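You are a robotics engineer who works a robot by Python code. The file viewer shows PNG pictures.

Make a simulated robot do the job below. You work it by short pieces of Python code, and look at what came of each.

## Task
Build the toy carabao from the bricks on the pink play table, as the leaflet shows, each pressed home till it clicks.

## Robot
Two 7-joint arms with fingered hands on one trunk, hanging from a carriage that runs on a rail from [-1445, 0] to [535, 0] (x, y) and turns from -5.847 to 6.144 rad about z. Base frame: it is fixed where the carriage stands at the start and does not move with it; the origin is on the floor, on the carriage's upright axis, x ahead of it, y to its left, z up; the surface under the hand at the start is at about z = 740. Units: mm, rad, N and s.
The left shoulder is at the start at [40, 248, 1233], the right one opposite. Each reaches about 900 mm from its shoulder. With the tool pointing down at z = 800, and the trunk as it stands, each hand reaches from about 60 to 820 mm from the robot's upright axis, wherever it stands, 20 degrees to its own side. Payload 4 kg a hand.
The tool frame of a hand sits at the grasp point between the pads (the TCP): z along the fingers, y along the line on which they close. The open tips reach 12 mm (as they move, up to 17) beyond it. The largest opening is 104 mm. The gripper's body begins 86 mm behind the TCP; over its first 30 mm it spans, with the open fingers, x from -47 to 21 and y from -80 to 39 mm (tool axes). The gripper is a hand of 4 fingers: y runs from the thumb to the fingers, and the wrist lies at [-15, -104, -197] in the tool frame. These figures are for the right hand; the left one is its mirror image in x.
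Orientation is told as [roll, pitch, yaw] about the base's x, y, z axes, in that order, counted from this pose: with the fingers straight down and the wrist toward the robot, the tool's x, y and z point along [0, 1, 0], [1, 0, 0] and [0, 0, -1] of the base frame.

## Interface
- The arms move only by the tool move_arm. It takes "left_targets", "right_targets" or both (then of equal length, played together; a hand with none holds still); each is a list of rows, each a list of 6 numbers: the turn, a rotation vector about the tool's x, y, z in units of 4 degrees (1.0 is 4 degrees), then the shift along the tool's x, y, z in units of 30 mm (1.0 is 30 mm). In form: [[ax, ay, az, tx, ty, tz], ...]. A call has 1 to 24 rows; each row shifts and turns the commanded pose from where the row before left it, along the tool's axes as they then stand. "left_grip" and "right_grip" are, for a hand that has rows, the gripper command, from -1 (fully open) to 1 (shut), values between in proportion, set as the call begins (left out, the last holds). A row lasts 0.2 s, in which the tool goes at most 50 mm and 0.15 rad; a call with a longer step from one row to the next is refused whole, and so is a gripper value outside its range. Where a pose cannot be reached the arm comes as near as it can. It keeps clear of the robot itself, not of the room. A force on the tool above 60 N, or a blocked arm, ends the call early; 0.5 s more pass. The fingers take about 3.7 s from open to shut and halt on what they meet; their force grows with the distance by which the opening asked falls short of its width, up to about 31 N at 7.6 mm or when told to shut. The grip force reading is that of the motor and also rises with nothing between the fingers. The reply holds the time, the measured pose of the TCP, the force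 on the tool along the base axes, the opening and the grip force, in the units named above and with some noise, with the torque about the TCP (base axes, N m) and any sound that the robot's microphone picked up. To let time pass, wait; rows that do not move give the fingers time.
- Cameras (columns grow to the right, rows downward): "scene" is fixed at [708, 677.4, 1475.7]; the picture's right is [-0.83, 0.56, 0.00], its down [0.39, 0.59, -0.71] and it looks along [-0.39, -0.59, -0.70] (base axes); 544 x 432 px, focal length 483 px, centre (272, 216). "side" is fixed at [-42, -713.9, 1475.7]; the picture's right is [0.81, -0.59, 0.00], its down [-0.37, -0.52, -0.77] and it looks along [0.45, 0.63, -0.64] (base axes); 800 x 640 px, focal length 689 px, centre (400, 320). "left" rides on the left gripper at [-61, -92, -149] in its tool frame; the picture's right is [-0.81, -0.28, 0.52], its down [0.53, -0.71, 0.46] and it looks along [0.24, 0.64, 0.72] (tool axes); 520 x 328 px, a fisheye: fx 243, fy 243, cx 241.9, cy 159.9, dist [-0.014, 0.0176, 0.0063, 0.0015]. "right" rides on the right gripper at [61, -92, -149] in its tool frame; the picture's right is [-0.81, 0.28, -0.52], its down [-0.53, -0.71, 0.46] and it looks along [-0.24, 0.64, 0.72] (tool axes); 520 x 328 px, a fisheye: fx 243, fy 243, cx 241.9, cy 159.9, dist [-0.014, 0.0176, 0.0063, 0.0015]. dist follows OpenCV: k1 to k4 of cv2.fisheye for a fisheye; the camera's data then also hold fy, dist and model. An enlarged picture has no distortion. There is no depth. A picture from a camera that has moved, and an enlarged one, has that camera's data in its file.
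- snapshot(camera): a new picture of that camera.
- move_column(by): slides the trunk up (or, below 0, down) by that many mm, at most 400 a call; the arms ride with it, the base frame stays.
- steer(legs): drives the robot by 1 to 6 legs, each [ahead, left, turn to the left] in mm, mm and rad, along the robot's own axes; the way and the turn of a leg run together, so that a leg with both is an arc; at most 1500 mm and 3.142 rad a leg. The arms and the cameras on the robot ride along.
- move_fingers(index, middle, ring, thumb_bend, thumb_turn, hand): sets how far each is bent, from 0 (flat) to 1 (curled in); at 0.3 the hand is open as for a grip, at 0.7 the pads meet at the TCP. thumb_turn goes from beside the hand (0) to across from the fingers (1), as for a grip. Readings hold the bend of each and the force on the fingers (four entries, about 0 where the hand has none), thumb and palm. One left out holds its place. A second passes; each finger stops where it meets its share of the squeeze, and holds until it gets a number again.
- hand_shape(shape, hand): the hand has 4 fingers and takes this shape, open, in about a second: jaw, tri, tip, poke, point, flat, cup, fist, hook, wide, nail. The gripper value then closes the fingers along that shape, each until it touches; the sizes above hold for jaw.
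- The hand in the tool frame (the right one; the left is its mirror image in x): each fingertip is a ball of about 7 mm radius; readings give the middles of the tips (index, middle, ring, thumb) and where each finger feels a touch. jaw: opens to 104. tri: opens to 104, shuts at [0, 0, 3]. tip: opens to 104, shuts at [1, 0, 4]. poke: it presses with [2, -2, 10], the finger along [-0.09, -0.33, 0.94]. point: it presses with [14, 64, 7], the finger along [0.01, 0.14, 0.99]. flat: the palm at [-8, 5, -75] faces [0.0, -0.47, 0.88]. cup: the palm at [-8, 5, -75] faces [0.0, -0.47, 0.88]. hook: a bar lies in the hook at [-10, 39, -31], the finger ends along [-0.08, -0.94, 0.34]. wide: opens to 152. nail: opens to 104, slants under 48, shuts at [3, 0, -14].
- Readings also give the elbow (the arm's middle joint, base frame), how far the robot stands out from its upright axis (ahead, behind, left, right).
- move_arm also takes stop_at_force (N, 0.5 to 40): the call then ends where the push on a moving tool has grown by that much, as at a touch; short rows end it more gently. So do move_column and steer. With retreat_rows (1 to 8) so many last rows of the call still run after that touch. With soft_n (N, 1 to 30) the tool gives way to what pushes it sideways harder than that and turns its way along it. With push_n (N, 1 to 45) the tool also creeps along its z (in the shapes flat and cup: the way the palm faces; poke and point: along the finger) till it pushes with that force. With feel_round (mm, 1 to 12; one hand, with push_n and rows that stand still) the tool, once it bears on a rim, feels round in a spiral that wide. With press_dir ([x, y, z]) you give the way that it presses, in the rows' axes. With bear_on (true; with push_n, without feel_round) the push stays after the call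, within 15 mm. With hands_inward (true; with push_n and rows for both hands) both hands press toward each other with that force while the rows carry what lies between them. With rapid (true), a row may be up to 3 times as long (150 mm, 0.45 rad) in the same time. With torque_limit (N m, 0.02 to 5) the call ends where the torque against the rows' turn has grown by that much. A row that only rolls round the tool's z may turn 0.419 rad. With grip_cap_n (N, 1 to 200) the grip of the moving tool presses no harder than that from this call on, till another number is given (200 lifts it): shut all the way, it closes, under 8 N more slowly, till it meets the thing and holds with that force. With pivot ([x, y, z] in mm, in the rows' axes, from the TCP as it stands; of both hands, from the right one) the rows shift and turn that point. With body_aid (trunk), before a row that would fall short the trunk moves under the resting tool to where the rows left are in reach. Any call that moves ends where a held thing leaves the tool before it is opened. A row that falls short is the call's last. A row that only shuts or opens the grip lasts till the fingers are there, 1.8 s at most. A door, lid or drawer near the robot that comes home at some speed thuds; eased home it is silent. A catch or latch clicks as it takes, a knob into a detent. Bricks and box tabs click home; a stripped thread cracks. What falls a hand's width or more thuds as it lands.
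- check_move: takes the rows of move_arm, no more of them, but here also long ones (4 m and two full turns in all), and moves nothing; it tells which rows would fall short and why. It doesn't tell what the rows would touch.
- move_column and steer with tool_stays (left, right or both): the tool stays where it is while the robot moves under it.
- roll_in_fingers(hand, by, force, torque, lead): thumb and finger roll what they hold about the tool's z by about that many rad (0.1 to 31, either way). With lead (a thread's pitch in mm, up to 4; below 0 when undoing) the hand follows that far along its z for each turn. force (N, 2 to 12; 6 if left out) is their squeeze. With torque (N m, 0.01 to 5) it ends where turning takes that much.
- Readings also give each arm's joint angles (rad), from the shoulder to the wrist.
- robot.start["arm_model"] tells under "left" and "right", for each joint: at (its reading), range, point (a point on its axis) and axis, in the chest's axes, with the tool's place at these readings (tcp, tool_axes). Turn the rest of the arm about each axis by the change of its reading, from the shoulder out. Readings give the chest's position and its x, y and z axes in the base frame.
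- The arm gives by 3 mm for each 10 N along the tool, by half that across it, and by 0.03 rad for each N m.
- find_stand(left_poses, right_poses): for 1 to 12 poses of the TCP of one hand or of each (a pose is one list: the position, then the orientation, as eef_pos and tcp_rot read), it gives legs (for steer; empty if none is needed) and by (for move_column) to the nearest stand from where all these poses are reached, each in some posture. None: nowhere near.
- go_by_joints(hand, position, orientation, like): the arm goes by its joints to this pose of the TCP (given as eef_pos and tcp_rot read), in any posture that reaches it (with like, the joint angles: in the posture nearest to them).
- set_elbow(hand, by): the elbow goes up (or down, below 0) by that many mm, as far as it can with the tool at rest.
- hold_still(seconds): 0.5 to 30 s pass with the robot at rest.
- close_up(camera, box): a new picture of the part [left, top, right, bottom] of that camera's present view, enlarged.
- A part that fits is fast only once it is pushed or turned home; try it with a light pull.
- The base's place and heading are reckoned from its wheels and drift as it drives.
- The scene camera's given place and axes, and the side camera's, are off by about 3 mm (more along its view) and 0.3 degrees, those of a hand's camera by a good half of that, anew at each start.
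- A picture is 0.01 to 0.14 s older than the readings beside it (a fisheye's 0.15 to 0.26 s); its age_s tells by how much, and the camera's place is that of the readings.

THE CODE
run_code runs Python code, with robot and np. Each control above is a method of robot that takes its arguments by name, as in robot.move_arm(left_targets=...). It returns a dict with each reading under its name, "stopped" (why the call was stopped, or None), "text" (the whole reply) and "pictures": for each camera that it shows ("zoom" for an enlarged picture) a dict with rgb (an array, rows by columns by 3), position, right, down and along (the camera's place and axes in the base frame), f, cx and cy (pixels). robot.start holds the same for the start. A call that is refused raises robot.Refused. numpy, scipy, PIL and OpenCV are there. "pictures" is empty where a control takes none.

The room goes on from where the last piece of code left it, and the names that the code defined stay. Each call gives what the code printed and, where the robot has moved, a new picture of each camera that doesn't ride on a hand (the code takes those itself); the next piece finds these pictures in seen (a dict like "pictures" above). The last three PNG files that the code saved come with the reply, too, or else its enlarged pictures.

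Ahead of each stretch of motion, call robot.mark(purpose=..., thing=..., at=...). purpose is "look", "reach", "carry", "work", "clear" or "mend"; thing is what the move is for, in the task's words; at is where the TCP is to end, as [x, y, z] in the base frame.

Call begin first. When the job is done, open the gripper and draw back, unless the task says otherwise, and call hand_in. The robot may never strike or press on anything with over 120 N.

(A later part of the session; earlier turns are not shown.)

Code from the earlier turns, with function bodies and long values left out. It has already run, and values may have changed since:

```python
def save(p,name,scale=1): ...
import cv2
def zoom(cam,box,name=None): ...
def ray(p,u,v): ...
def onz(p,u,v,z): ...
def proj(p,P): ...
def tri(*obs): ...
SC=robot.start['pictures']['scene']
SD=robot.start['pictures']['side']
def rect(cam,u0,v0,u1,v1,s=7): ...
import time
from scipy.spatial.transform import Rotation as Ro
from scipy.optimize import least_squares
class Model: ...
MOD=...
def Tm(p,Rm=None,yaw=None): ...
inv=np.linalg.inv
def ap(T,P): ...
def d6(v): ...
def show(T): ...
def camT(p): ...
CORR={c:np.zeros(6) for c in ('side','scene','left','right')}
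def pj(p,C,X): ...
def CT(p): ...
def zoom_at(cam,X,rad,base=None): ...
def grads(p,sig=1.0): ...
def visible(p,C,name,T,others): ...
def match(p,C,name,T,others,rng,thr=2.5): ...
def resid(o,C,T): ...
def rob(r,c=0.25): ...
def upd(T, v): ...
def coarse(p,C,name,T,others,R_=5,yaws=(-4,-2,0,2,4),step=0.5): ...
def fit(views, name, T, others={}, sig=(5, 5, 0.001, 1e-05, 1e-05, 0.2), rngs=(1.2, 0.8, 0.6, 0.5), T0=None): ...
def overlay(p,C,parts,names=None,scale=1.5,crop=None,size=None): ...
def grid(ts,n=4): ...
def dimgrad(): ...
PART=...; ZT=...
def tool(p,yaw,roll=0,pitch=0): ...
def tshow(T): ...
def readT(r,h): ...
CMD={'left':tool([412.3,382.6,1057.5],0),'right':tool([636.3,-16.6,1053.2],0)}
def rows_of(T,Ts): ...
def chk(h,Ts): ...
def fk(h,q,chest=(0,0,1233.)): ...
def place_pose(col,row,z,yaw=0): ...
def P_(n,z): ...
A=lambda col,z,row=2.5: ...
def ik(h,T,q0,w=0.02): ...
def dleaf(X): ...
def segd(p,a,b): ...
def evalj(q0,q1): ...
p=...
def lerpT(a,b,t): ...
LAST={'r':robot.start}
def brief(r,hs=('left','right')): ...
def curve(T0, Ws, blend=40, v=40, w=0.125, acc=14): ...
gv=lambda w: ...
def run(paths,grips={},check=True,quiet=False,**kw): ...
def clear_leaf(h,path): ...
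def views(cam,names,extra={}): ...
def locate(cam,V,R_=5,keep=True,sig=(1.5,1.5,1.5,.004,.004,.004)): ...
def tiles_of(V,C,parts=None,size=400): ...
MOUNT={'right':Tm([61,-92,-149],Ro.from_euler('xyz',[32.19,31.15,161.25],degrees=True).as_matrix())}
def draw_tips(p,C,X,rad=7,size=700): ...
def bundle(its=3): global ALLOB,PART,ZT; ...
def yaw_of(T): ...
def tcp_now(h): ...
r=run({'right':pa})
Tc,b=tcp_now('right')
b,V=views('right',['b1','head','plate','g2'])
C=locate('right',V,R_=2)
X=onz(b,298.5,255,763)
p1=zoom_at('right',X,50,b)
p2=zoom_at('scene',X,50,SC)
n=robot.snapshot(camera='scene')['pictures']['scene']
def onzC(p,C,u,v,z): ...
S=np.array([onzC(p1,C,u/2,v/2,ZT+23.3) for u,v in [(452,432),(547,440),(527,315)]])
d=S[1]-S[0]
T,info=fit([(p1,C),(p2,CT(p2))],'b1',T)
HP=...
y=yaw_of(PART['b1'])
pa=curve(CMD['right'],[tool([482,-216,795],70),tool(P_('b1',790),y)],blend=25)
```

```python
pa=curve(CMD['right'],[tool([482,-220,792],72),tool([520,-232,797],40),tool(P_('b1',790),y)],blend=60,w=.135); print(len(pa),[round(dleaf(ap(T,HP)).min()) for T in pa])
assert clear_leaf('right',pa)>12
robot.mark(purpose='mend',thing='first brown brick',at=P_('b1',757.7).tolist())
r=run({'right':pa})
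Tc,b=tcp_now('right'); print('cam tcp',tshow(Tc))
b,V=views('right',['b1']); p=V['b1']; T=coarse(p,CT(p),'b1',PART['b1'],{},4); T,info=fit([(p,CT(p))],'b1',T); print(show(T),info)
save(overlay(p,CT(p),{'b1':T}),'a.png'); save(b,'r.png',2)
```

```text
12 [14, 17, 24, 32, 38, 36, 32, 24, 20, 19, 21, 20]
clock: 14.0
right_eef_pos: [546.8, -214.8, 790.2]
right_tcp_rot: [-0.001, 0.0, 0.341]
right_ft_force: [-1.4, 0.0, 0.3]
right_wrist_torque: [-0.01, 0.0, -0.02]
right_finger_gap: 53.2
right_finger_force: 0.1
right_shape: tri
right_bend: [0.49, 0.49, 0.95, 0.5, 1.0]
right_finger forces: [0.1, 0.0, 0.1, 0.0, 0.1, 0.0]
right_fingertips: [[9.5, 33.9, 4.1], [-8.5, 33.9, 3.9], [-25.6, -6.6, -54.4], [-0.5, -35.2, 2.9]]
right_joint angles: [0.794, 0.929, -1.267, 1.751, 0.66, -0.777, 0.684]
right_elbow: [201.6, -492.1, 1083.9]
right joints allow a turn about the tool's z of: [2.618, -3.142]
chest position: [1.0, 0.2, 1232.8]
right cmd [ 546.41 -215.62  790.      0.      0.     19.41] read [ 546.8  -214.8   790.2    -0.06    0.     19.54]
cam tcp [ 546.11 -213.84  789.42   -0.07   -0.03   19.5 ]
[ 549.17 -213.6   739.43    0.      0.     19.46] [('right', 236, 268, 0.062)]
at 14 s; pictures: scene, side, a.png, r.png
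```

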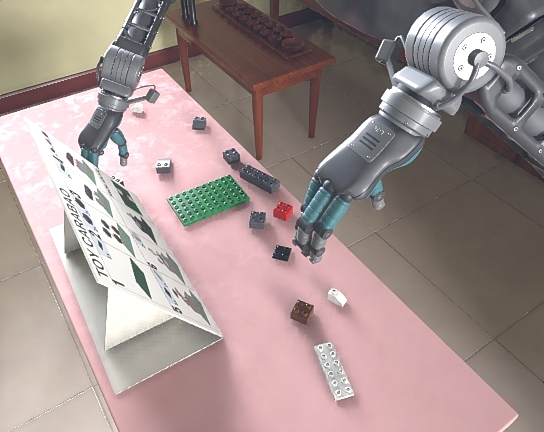

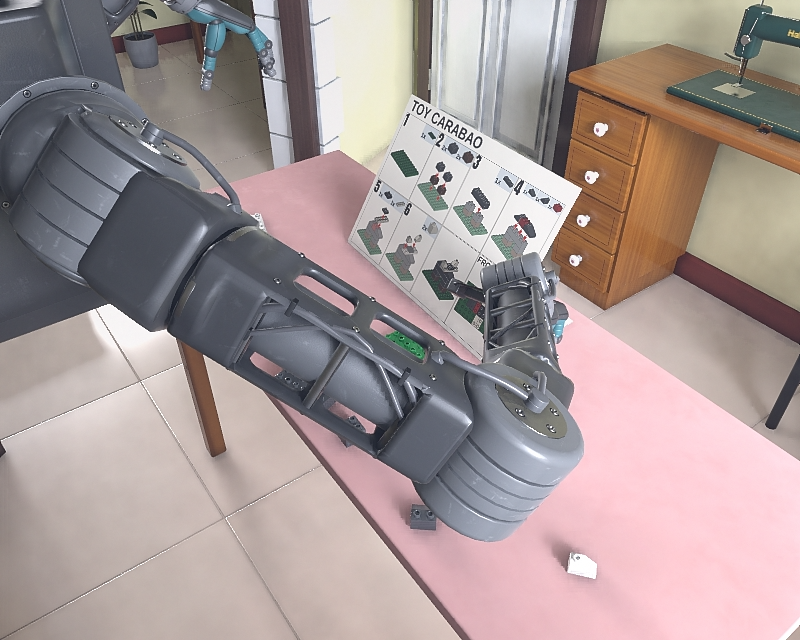

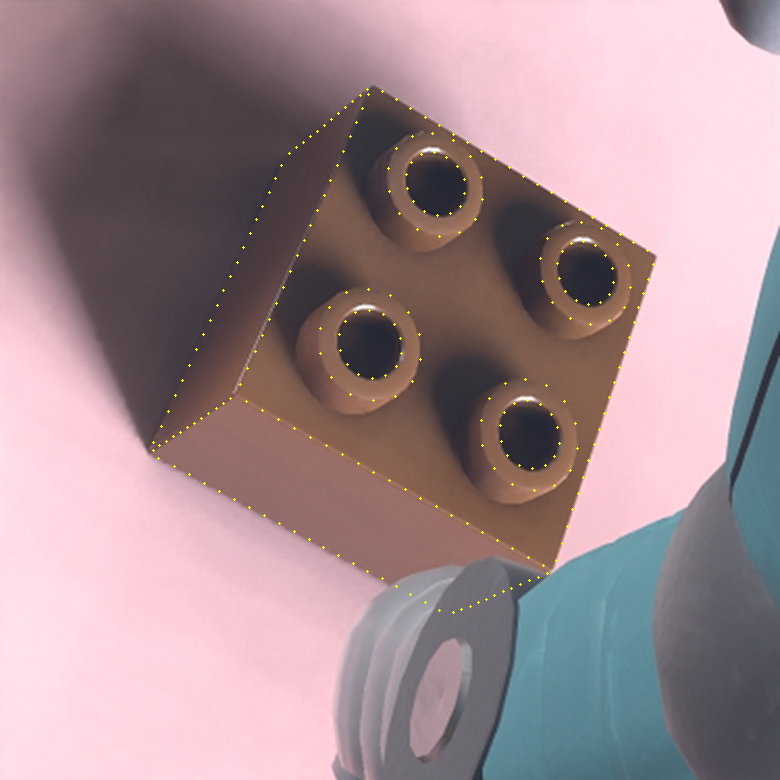

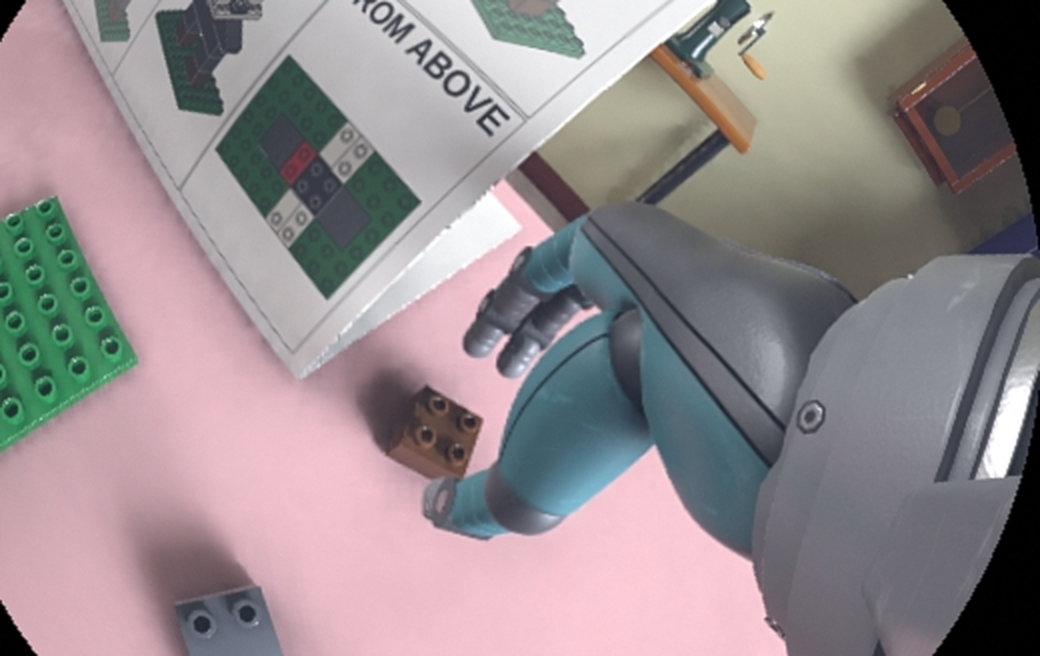

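```python
b,V=views('right',['head']); V['plate']=zoom_at('right',place_pose(8,1.5,10)[:3,3],55,b); C=locate('right',V,R_=3)
T2,info=fit([(p,C)],'b1',C@inv(CT(p))@T,T0=T); print(show(T2),info)
p2=zoom_at('scene',T[:3,3],50,SC); T3=coarse(p2,CT(p2),'b1',T,{},4,yaws=(0,)); print(show(fit([(p2,CT(p2))],'b1',T3)[0]))
PART['b1']=T
def line(T0,T1,n): return [lerpT(T0,T1,t) for t in np.linspace(0,1,n+1)[1:]]
def ease(T0,T1,n): return [lerpT(T0,T1,.5-.5*np.cos(np.pi*t)) for t in np.linspace(0,1,n+1)[1:]]
off=CMD['right'][:3,3]-Tc[:3,3]; off[2]=0.3
G=tool(P_('b1',ZT+18.3)+off,yaw_of(T))
r=run({'right':ease(CMD['right'],G,4)})
def intool(h,name,Tt,free=False,R_=3,extra=()):
    Tc,b=tcp_now(h); T=Tc@Tt; p=zoom_at(h,ap(T,[0,0,10]),np.hypot(MOD[name].nx,MOD[name].ny)*8+10,b); C=CT(p)
    T=coarse(p,C,name,T,{},R_); T,info=fit([(p,C)],name,T,{},sig=(3,3,2,.05,.05,.1) if free else (3,3,1,.003,.003,.1),rngs=(1.5,1.2,.8,.6,.5))
    Tt=inv(Tc)@T; print(name,'in tool',Tt[:3,3],'world',show(T),info); return Tt,Tc,p,T
Tt,Tc,p,T=intool('right','b1',inv(G)@T); save(overlay(p,CT(p),{'b1':T}),'a.png')
```

```text
right shot offset [ 2.04  2.52 -0.17] [ 0.23 -0.15 -0.1 ] [('plate', 663, 0.065)]
[ 549.17 -215.95  739.43    0.      0.     19.67] [('right', 237, 268, 0.079)]
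[ 548.71 -215.76  739.43    0.      0.     19.09]
clock: 15.2
right_eef_pos: [549.2, -214.7, 758.1]
right_tcp_rot: [-0.001, 0.0, 0.341]
right_ft_force: [-0.7, -0.1, 0.4]
right_wrist_torque: [-0.03, 0.0, -0.01]
right_finger_gap: 53.2
right_finger_force: 0.1
right_shape: tri
right_bend: [0.49, 0.49, 0.95, 0.5, 1.0]
right_finger forces: [0.0, 0.0, 0.1, 0.0, 0.1, 0.0]
right_fingertips: [[9.5, 33.9, 4.1], [-8.5, 33.9, 3.9], [-25.6, -6.6, -54.4], [-0.5, -35.2, 2.9]]
right_joint angles: [0.757, 0.883, -1.276, 1.667, 0.623, -0.721, 0.681]
right_elbow: [202.5, -481.6, 1073.4]
right joints allow a turn about the tool's z of: [2.967, -0.349]
chest position: [0.9, 0.2, 1232.8]
right cmd [ 549.47 -215.38  758.03    0.      0.     19.46] read [ 549.2  -214.7   758.1    -0.06    0.     19.54]
b1 in tool [ 0.02  0.04 17.95] world [ 547.88 -213.38  739.73    0.01    0.05   19.64] [('right', 218, 265, 0.057)]
at 15 s; pictures: scene, side, a.png
```

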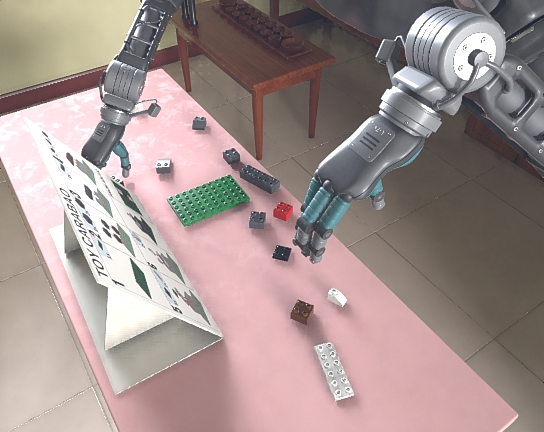

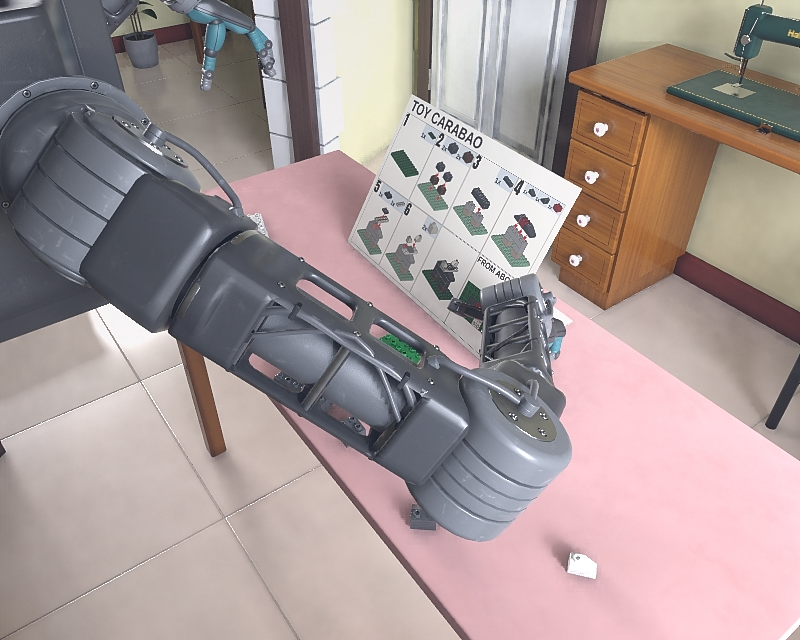

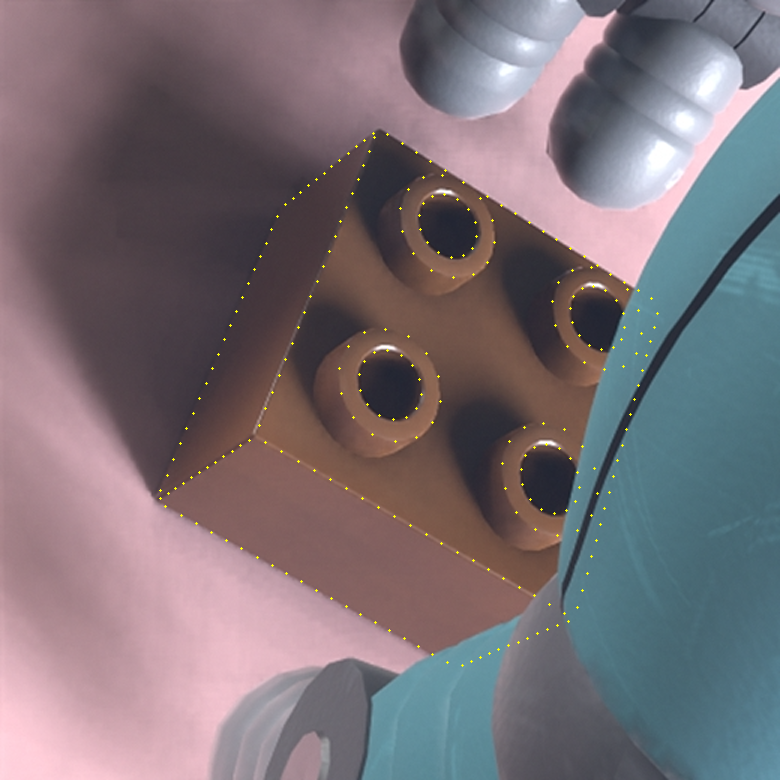

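```python
robot.mark(purpose='reach',thing='first brown brick',at=CMD['right'][:3,3].tolist())
r=run({'right':[CMD['right']]},{'right':1.0},check=False)
Tt,Tc,p,T=intool('right','b1',Tt,free=True); save(overlay(p,CT(p),{'b1':T}),'a.png')
```

```text
clock: 17.3
right_eef_pos: [549.1, -214.7, 758.3]
right_tcp_rot: [-0.001, 0.0, 0.341]
right_ft_force: [0.4, -0.2, 0.6]
right_mean force: [-0.02, -0.07, 0.05]
right_wrist_torque: [-0.01, 0.0, -0.04]
right_finger_gap: 22.5
right_finger_force: 30.8
right_shape: tri
right_bend: [0.61, 0.62, 0.99, 0.59, 1.0]
right_finger forces: [15.3, 13.5, 0.0, 0.1, 28.7, 0.0]
right_fingertips: [[7.0, 18.2, 3.8], [-10.8, 19.4, 3.6], [-24.7, -6.7, -61.7], [1.5, -20.7, 2.6]]
right_touch: [[7.1, 15.0, 3.9], [-10.5, 14.4, 3.2], -, [0.1, -17.8, 3.7]]
right_joint angles: [0.756, 0.885, -1.276, 1.669, 0.621, -0.721, 0.681]
right_elbow: [203.1, -479.9, 1073.4]
right joints allow a turn about the tool's z of: [2.967, -0.349]
chest position: [0.9, 0.2, 1232.8]
right cmd [ 549.47 -215.38  758.03    0.      0.     19.46] read [ 549.1  -214.7   758.3    -0.06    0.     19.54]
b1 in tool [-0.72 -1.66 17.41] world [ 546.49 -214.7   740.51   -0.32    0.61   20.86] [('right', 187, 265, 0.06)]
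at 17 s; pictures: scene, side, a.png
```

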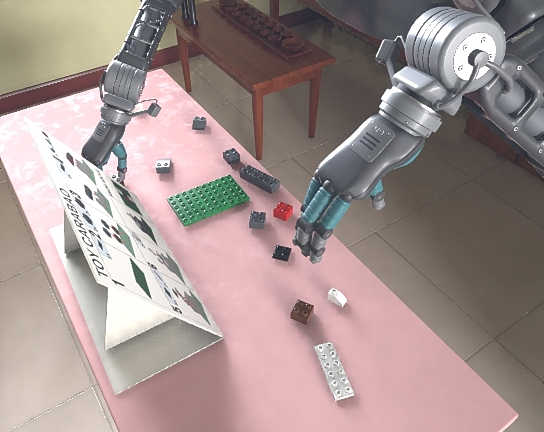

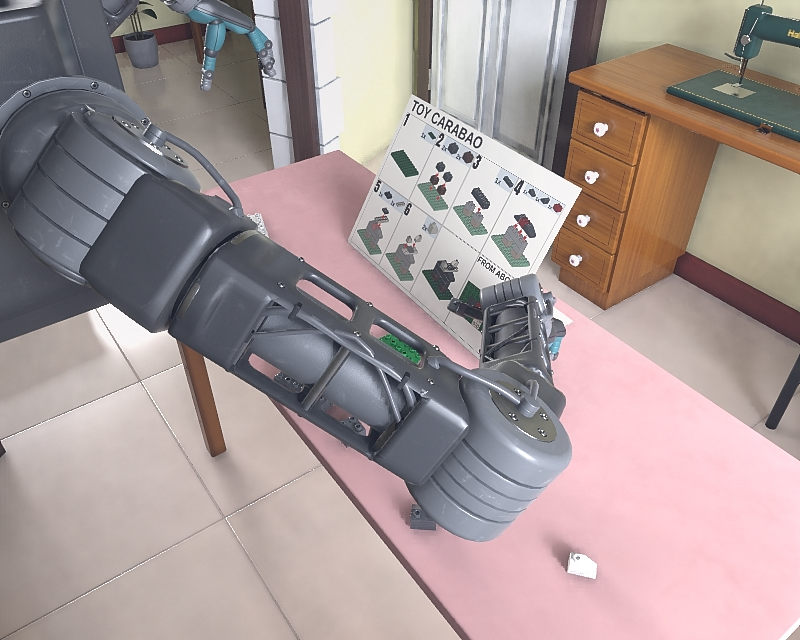

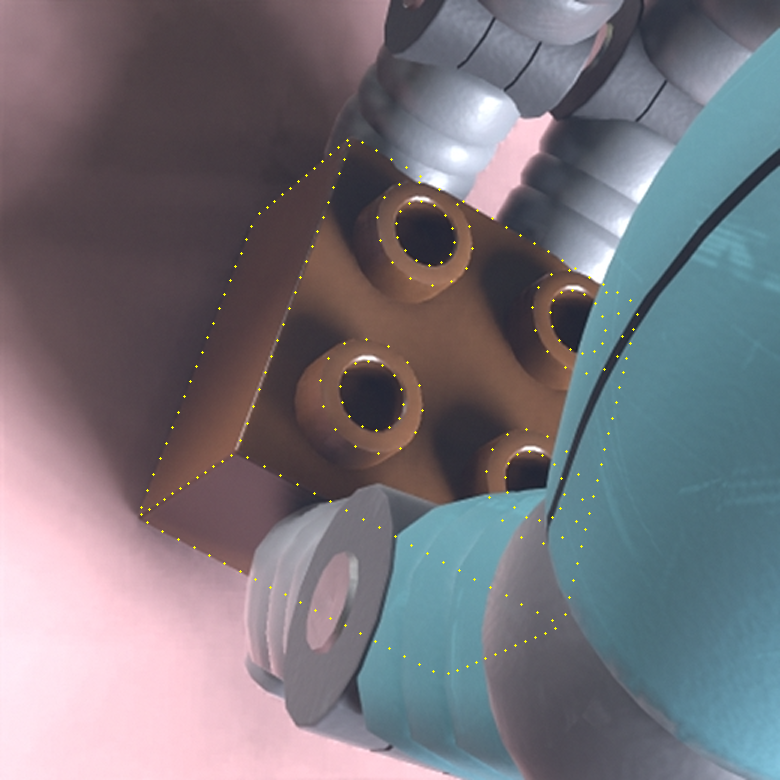

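```python
SPH=[]
def set_spheres(h,Tc,r):
    SPH.clear(); t=np.array(r[h+'_fingertips'],float)
    for i in (0,1):
        if t[i,2]>-25:
            for d,rad in [((0,2,0),7),((0,7,-10),9),((0,12,-20),9),((0,16,-30),10),((0,16,-45),10),((0,16,-60),10)]: SPH.append((ap(Tc,t[i]+d),rad))
    for d,rad in [((0,-4,0),8),((0,-9,-11),10.5),((0,-14,-22),10.5),((0,-20,-33),11)]: SPH.append((ap(Tc,t[3]+d),rad))
_vis=visible
def visible(p,C,name,T,others):
    idx=_vis(p,C,name,T,others); X=ap(T,MOD[name].P[idx]); d=C[:3,3]-X; d/=np.linalg.norm(d,axis=1)[:,None]; ok=np.ones(len(idx),bool)
    for c,rad in p.get('sph',[]):
        t=((c-X)*d).sum(1); ok&=~((t>0)&(np.linalg.norm(X+t[:,None]*d-c,axis=1)<rad))
    return idx[ok]
def prep(p):
    p['sph']=list(SPH); im=cv2.GaussianBlur(p['rgb'],(0,0),1.5).astype(float)
    m=((im[...,2]>im[...,0]*1.22+6)&(im[...,1]>im[...,0]*1.18+5)&(im[...,2]>.93*im[...,1])).astype(np.uint8)
    p['mask']=cv2.dilate(cv2.morphologyEx(m,cv2.MORPH_OPEN,np.ones((9,9))),np.ones((11,11)))>0; return p
REL={'plate':np.eye(4)}   # parts already home, in the plate's frame
GOAL={'b1':(6.5,2.5,6.4),'b2':(2.5,2.5,6.4),'g2':(6.5,2.5,25.6),'g1':(2.5,2.5,25.6),'body':(4.5,2.5,44.8),'red':(4.5,2.5,64)}
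def goal_rel(n,T,sym=90):
    g=GOAL[n]; y=g[3] if len(g)>3 else round((yaw_of(T)-yaw_of(PART['plate']))/sym)*sym
    return Tm([16*(g[0]-4.5),16*(g[1]-2.5),g[2]],yaw=y)
HELD={}
def measure(h,name,fixed=('scene',),R_=2,sym=90,pics=True):
    Tc,b=tcp_now(h); set_spheres(h,Tc,LAST['r']); T=Tc@HELD[h]; rad=np.hypot(MOD[name].nx,MOD[name].ny)*8+10
    ph=prep(zoom_at(h,ap(T,[0,0,3]),rad+14,b)); pw=prep(zoom_at(h,PART['plate'][:3,3]+[0,0,20],85,b)); C0=CT(ph)
    pfx=[prep(zoom_at(c,(ap(T,[0,0,5])+PART['plate'][:3,3])/2,65,{'scene':SC,'side':SD}[c])) for c in fixed]
    Pl0=PART['plate']; asm=lambda Pl:{n:Pl@R_l for n,R_l in REL.items()}
    T=coarse(ph,C0,name,T,{},R_,yaws=(-2,0,2)); T,_=fit([(ph,C0)],name,T,asm(Pl0),sig=(2,2,1,.03,.03,.1))
    oth=dict(asm(Pl0),**{name:T}); Pc=coarse(pw,C0,'plate',Pl0,oth,4,yaws=(-1,0,1)); Pc,_=fit([(pw,C0)],'plate',Pc,oth,sig=(3,3,2,.005,.005,.03),rngs=(1,.6,.5))
    Pl=Pl0
    if pfx: Pl=coarse(pfx[0],CT(pfx[0]),'plate',Pl0,oth,3,yaws=(-1,0,1)); Pl,_=fit([(q,CT(q)) for q in pfx],'plate',Pl,oth,rngs=(.8,.5))
    D=Pl@inv(Pc); C1=D@C0; T1=D@T
    sC=np.array([2,2,2,.01,.01,.01]); sT=np.array([2,2,2,.05,.05,.05]); sP=np.array([1,1,1e-4,1e-6,1e-6,.01]); x=np.zeros(18)
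    un=lambda x:(C1@d6(x[:6]*sC),upd(T1,x[6:12]*sT),upd(Pl,x[12:]*sP))
    for rg in (.8,.6,.5):
        C,T,Pn=un(x); parts=dict(asm(Pn),**{name:T})
        ob=[match(q,C if q['cam']==h else CT(q),n,parts[n],parts,rg) for q in [ph,pw]+pfx for n in parts if not(q is pw and n==name)]; ob=[o for o in ob if len(o['idx'])>5]
        Cf={q['cam']:CT(q) for q in pfx}
        def f(x):
            C,T,Pn=un(x)
            return np.concatenate([rob(resid(o,Cf.get(o['p']['cam'],C),T if o['name']==name else Pn@REL[o['name']]))*min(.5,np.sqrt(100/len(o['idx']))) for o in ob]+[x])
        x=least_squares(f,x,method='lm').x
    C,T,Pn=un(x); parts=dict(asm(Pn),**{name:T})
    print('fit',[(o['p']['cam'],o['name'],len(o['idx']),round(float(np.median(abs(resid(o,Cf.get(o['p']['cam'],C),parts[o['name']])))),2)) for o in ob if o['name'] in(name,'plate')])
    print('plate',show(Pn),'moved',(show(Pn)-show(Pl0))[[0,1,5]]); PART.update(parts)
    Tv=C@inv(MOUNT[h]@d6(CORR[h])); HELD[h]=inv(Tv)@T; Gl=Pn@goal_rel(name,T,sym)
    err=np.r_[T[:3,3]-Gl[:3,3],np.degrees(Ro.from_matrix(T[:3,:3]@Gl[:3,:3].T).as_rotvec())]
    print('tcp by vision',tshow(Tv),'in tool',HELD[h][:3,3]); print(name,'minus goal (base axes, mm, deg):',err)
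    if pics: save(np.hstack([overlay(ph,C,parts,size=700)]+[overlay(q,CT(q),parts,[name],size=700,crop=(ap(T,[0,0,5]),45)) for q in pfx]),'a.png')
    LAST['m']=dict(ph=ph,pw=pw,pfx=pfx,C=C,parts=parts,Tv=Tv)
    return T,Gl
HELD['right']=Tt
Gb=place_pose(6.5,2.5,6.4+9); H=Gb@inv(Tt); print(tshow(H))
up=lambda T,z:Tm([0,0,z])@T
pa=curve(CMD['right'],[tool([545,-217,792],19),tool([450,-190,800],10),up(H,22),H],blend=50); print(len(pa),[round(dleaf(ap(T,HP)).min()) for T in pa])
assert clear_leaf('right',pa)>12
robot.mark(purpose='carry',thing='first brown brick',at=up(H,-9)[:3,3].tolist())
r=run({'right':pa})
t=time.time(); T,Gl=measure('right','b1'); print(time.time()-t)
```

```text
[424.02 -59.25 772.26   0.34  -0.61  -4.02]
10 [19, 20, 15, 28, 46, 53, 60, 65, 61, 58]
clock: 19.7
right_eef_pos: [424.4, -60.7, 773.4]
right_tcp_rot: [0.007, -0.007, -0.065]
right_ft_force: [-0.5, 0.1, -0.5]
right_wrist_torque: [0.0, 0.0, -0.02]
right_finger_gap: 22.5
right_finger_force: 31.5
right_shape: tri
right_bend: [0.61, 0.61, 1.0, 0.59, 1.0]
right_finger forces: [14.5, 15.7, 0.0, 0.1, 30.1, 0.0]
right_fingertips: [[6.9, 17.8, 3.8], [-10.0, 19.0, 2.3], [-25.7, -4.0, -64.2], [-1.0, -21.5, 3.1]]
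right_touch: [[6.7, 13.8, 4.0], [-9.9, 15.1, 3.0], -, [-1.0, -16.8, 2.5]]
right_joint angles: [0.571, 0.585, -1.321, 1.981, 0.049, -1.431, 1.41]
right_elbow: [202.4, -402.4, 992.1]
right joints allow a turn about the tool's z of: [0.873, -4.363]
chest position: [-0.9, -0.7, 1234.2]
right cmd [424.02 -59.25 772.26   0.34  -0.61  -4.02] read [424.4  -60.7  773.4    0.4   -0.4   -3.72]
fit [('right', 'plate', 414, 0.07), ('right', 'b1', 158, 0.05), ('right', 'plate', 1488, 0.11), ('scene', 'plate', 1612, 0.09), ('scene', 'b1', 147, 0.2)]
plate [390.56 -58.27 739.43  -0.     0.    -2.64] moved [0.03 0.01 0.01]
tcp by vision [423.42 -62.61 773.11   0.26  -0.61  -3.83] in tool [-1.84 -2.08 17.13]
b1 minus goal (base axes, mm, deg): [-1.11 -4.5  10.13 -0.56 -0.16  0.99]
7.096670150756836
at 20 s; pictures: scene, side, a.png
```

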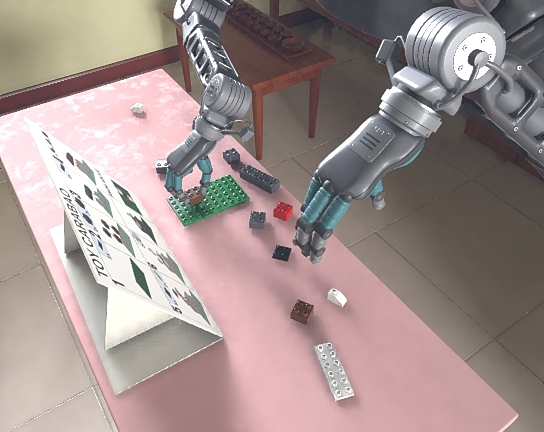

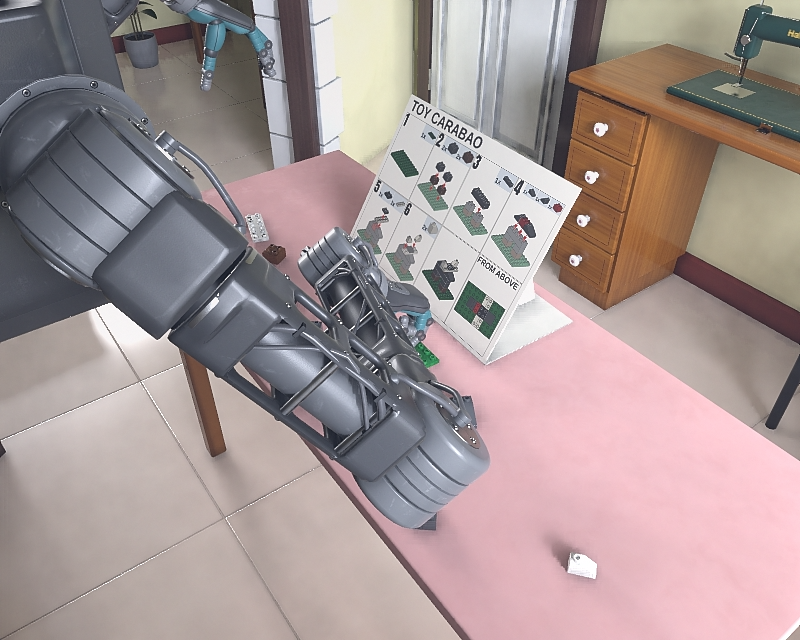

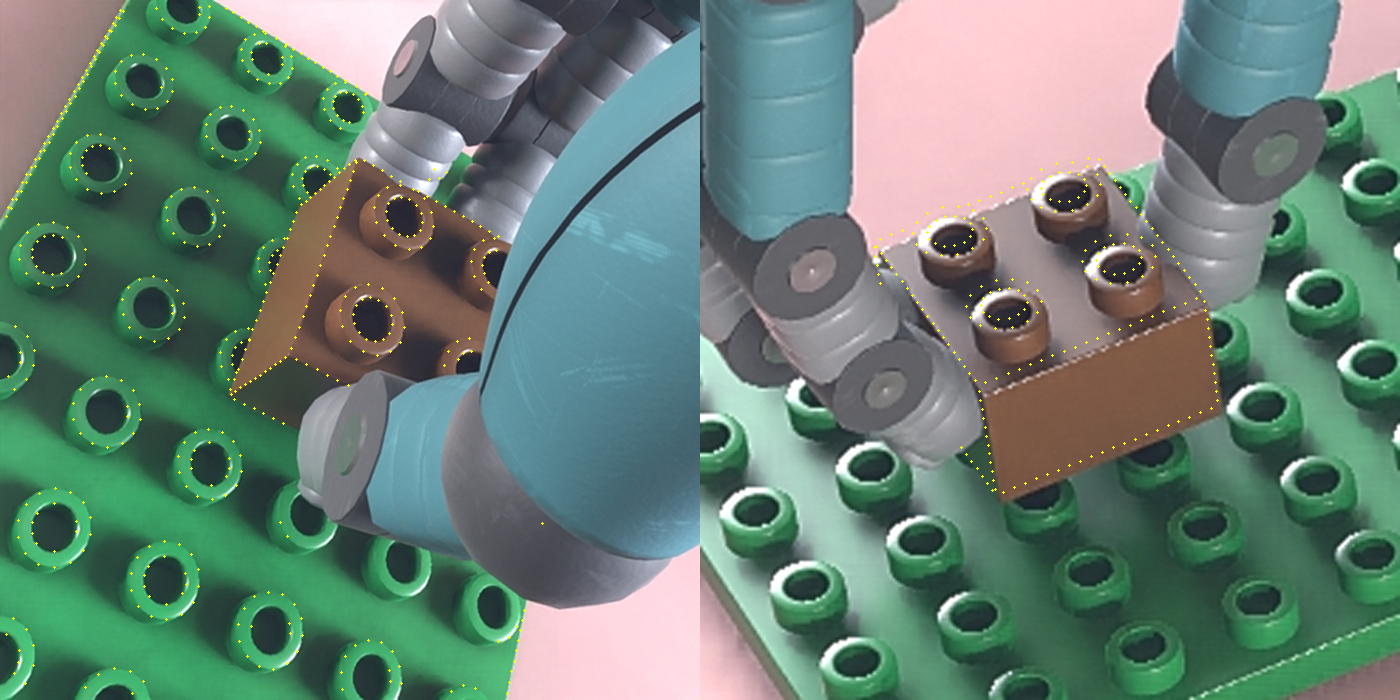

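```python
def corrected(h,T,Gl,dz):
    return up(Gl,dz)@inv(T)@CMD[h]
H=Tm([-.3,-2.6,1.0])@corrected('right',T,Gl,6.2)
r=run({'right':ease(CMD['right'],H,2)+[H]},check=False)
T,Gl=measure('right','b1')
```

```text
clock: 20.6
right_eef_pos: [424.9, -57.6, 769.1]
right_tcp_rot: [0.017, -0.003, -0.084]
right_ft_force: [0.4, -0.8, 1.1]
right_wrist_torque: [0.0, 0.01, 0.0]
right_finger_gap: 22.5
right_finger_force: 30.4
right_shape: tri
right_bend: [0.61, 0.61, 1.0, 0.59, 1.0]
right_finger forces: [14.4, 15.7, 0.0, 0.0, 30.2, 0.0]
right_fingertips: [[6.9, 17.8, 3.8], [-10.0, 19.0, 2.3], [-25.7, -4.0, -64.2], [-1.0, -21.5, 3.1]]
right_touch: [[7.2, 13.8, 4.2], [-10.3, 15.1, 3.2], -, [-0.5, -17.3, 3.4]]
right_joint angles: [0.562, 0.572, -1.318, 1.967, 0.045, -1.428, 1.428]
right_elbow: [199.7, -398.2, 995.9]
right joints allow a turn about the tool's z of: [0.873, -4.363]
chest position: [-0.7, -0.6, 1234.1]
right cmd [424.96 -57.55 769.37   0.89  -0.41  -5.01] read [424.9  -57.6  769.1    0.97  -0.17  -4.81]
fit [('right', 'plate', 360, 0.06), ('right', 'b1', 157, 0.09), ('right', 'plate', 1404, 0.11), ('scene', 'plate', 1580, 0.09), ('scene', 'b1', 226, 0.1)]
plate [390.52 -58.23 739.43  -0.     0.    -2.59] moved [-0.04  0.04  0.05]
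tcp by vision [423.7  -59.82 767.91   0.91  -0.43  -4.73] in tool [-1.79 -2.22 17.05]
b1 minus goal (base axes, mm, deg): [-1.   -1.49  4.98 -0.04  0.    0.03]
at 21 s; pictures: scene, side, a.png
```

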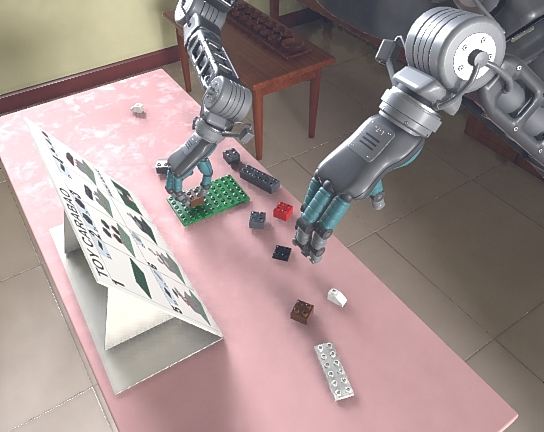

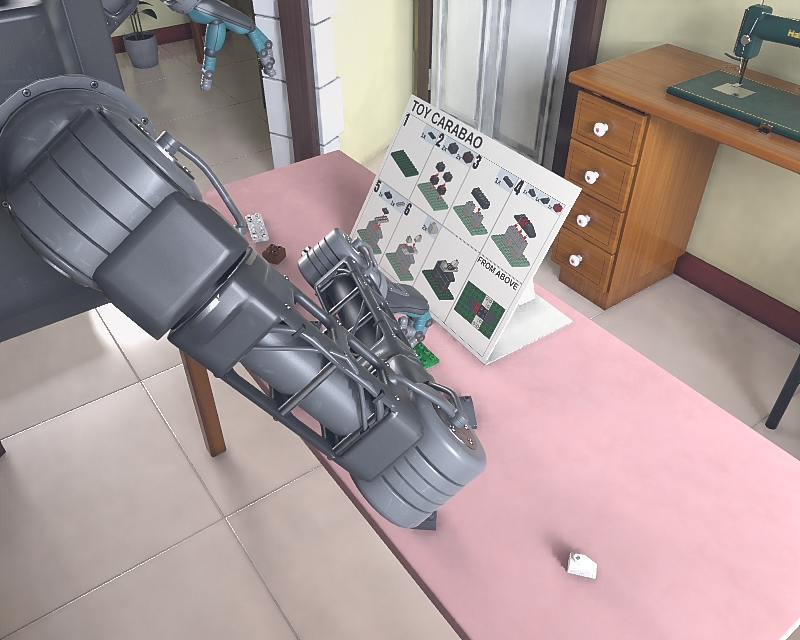

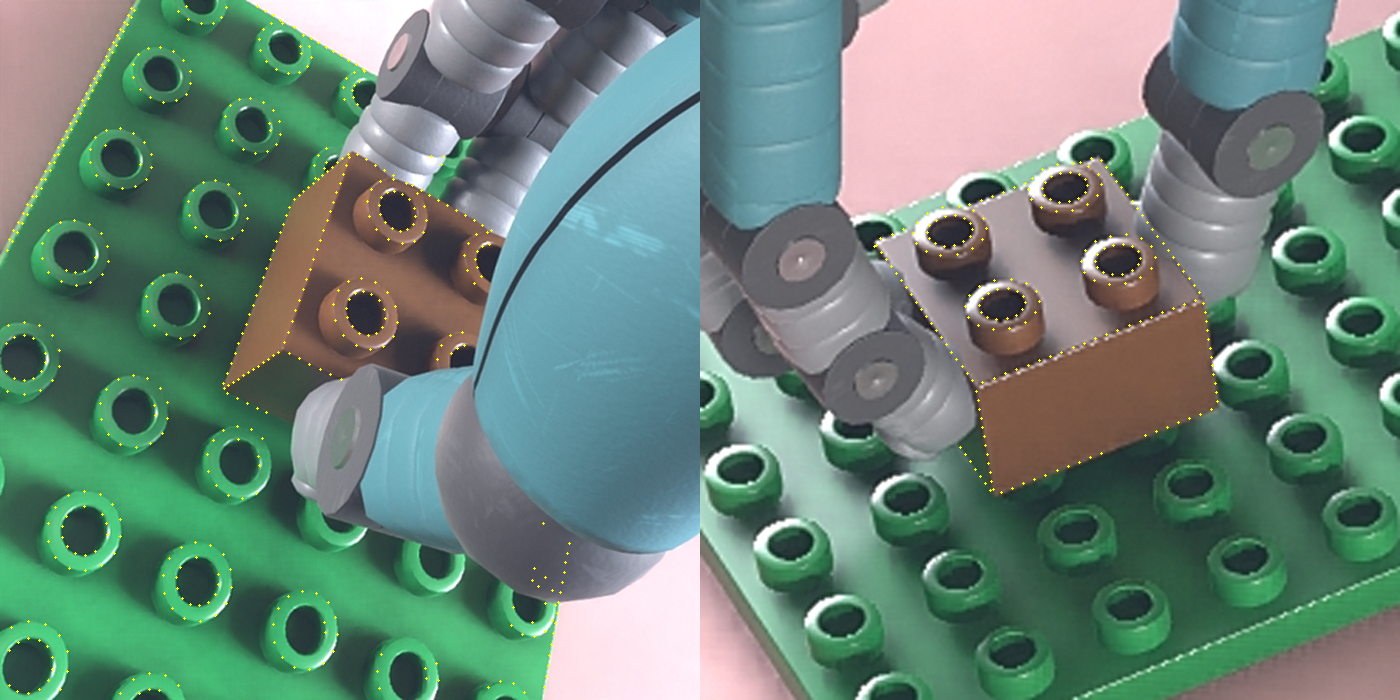

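```python
H=corrected('right',T,Gl,5.0)
r=run({'right':[H,up(H,-.5),up(H,-2),up(H,-3.5),up(H,-5),up(H,-5),up(H,-5)]},check=False)
T,Gl=measure('right','b1')
```

```text
clock: 22.2
right_eef_pos: [425.9, -56.5, 766.7]
right_tcp_rot: [0.019, -0.005, -0.085]
right_ft_force: [-1.1, -0.7, 5.4]
right_mean force: [-1.42, -0.35, 4.96]
right_wrist_torque: [-0.01, 0.01, -0.02]
right_finger_gap: 22.5
right_finger_force: 31.4
right_shape: tri
right_bend: [0.62, 0.61, 1.0, 0.59, 1.0]
right_finger forces: [14.6, 15.5, 0.1, 0.0, 31.7, 0.0]
right_fingertips: [[6.9, 17.8, 3.8], [-10.0, 19.0, 2.3], [-25.7, -4.0, -64.2], [-1.0, -21.5, 3.1]]
right_touch: [[7.6, 13.8, 3.7], [-10.9, 14.8, 2.9], -, [-1.3, -16.6, 3.5]]
right_joint angles: [0.562, 0.565, -1.318, 1.955, 0.04, -1.421, 1.428]
right_elbow: [202.5, -399.6, 993.2]
right joints allow a turn about the tool's z of: [1.222, -4.363]
chest position: [-0.8, -0.8, 1234.2]
right cmd [425.96 -56.08 764.39   0.93  -0.41  -5.05] read [425.9  -56.5  766.7    1.09  -0.29  -4.87]
fit [('right', 'plate', 351, 0.05), ('right', 'b1', 154, 0.04), ('right', 'plate', 1400, 0.11), ('scene', 'plate', 1593, 0.09), ('scene', 'b1', 232, 0.09)]
plate [391.04 -57.77 739.43  -0.     0.    -2.47] moved [0.52 0.46 0.12]
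tcp by vision [425.38 -57.58 765.64   1.07  -0.46  -4.8 ] in tool [-2.06 -2.3  16.6 ]
b1 minus goal (base axes, mm, deg): [ 0.06  0.01  3.16 -0.19 -0.01  0.21]
at 22 s; pictures: scene, side, a.png
```

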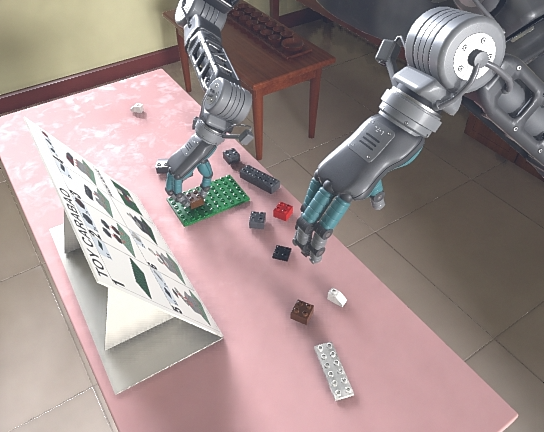

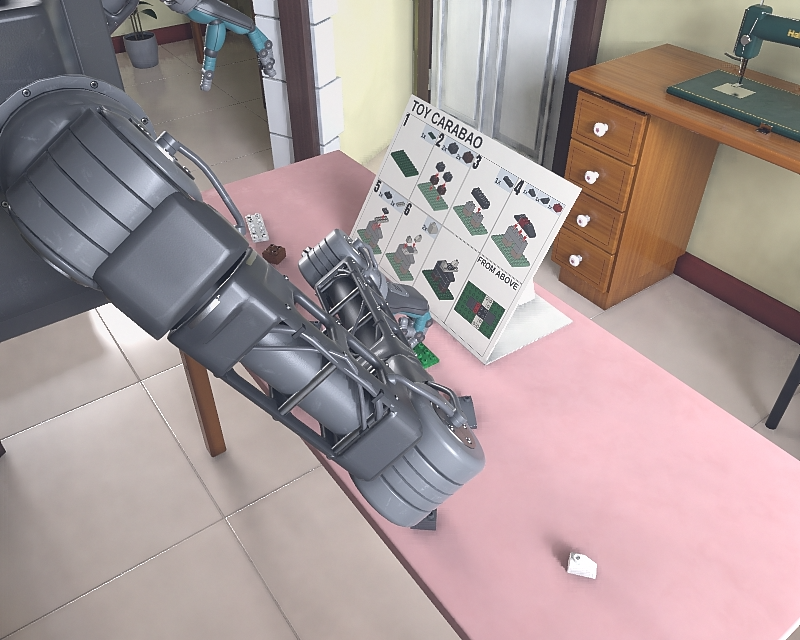

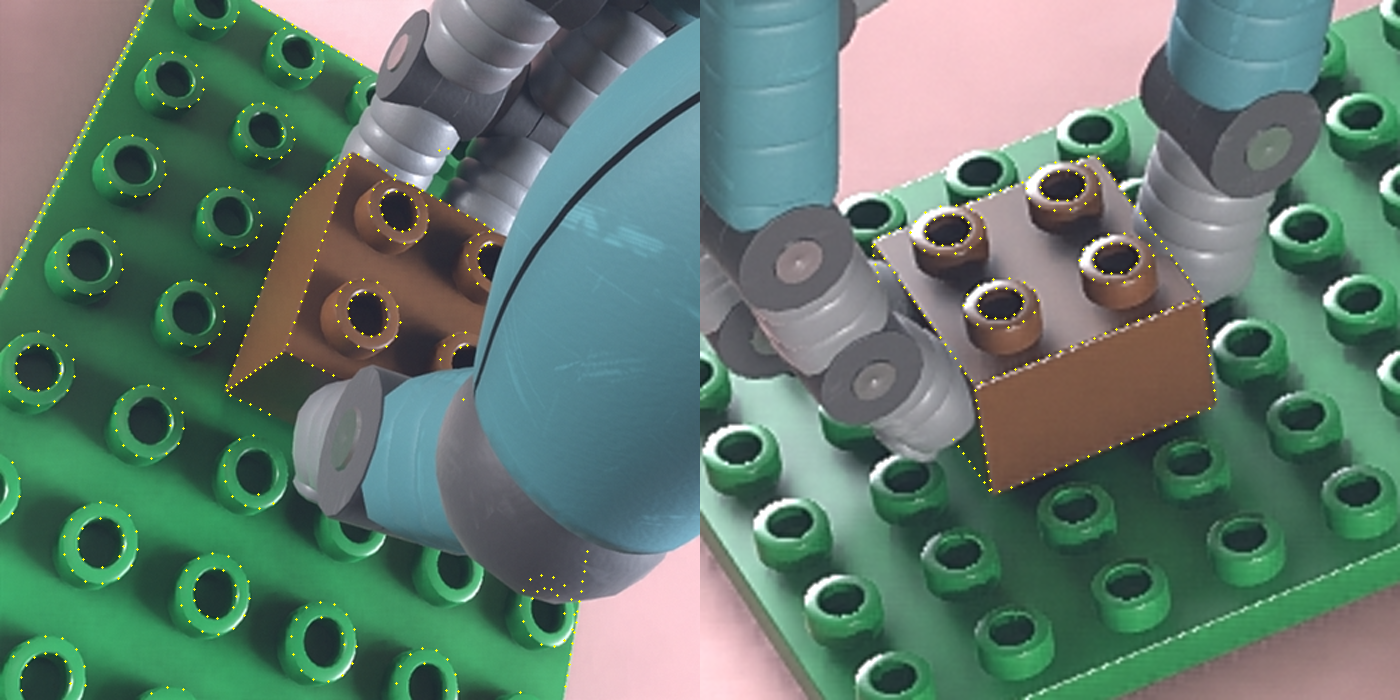

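```python
robot.mark(purpose='work',thing='first brown brick',at=CMD['right'][:3,3].tolist())
H=CMD['right']
r=run({'right':line(H,up(H,-6.5),4)+[up(H,-6.5)]*2},check=False)
T,Gl=measure('right','b1')
```

```text
clock: 23.7
right_eef_pos: [426.4, -56.3, 763.7]
right_tcp_rot: [0.017, -0.009, -0.09]
right_ft_force: [-3.4, -4.1, 14.1]
right_mean force: [-3.02, -3.76, 12.77]
right_wrist_torque: [-0.05, 0.14, -0.08]
right_finger_gap: 21.8
right_finger_force: 31.3
right_shape: tri
right_bend: [0.62, 0.62, 1.0, 0.58, 1.0]
right_finger forces: [15.3, 14.4, 0.0, 0.0, 33.1, 0.0]
right_fingertips: [[10.4, 16.4, 3.7], [-8.1, 18.8, 3.5], [-25.7, -4.0, -64.2], [-0.2, -21.8, 3.5]]
right_touch: [[9.8, 13.2, 4.0], [-9.1, 14.2, 3.1], -, [0.5, -18.4, 3.2]]
right_joint angles: [0.555, 0.559, -1.318, 1.943, 0.03, -1.414, 1.433]
right_elbow: [201.4, -395.3, 987.8]
right joints allow a turn about the tool's z of: [1.222, -1.396]
chest position: [1.2, -0.9, 1233.8]
heard: click
right cmd [425.96 -56.08 757.89   0.93  -0.41  -5.05] read [426.4  -56.3  763.7    0.97  -0.52  -5.16]
fit [('right', 'plate', 322, 0.05), ('right', 'b1', 150, 0.04), ('right', 'plate', 1352, 0.11), ('scene', 'plate', 1548, 0.09), ('scene', 'b1', 222, 0.1)]
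plate [391.58 -57.2  739.43  -0.     0.    -2.19] moved [0.54 0.57 0.28]
tcp by vision [426.36 -57.99 761.9    1.03  -0.58  -4.9 ] in tool [-0.94 -2.86 16.02]
b1 minus goal (base axes, mm, deg): [ 0.06  0.01  0.   -0.   -0.07  0.33]
at 24 s; pictures: scene, side, a.png
```

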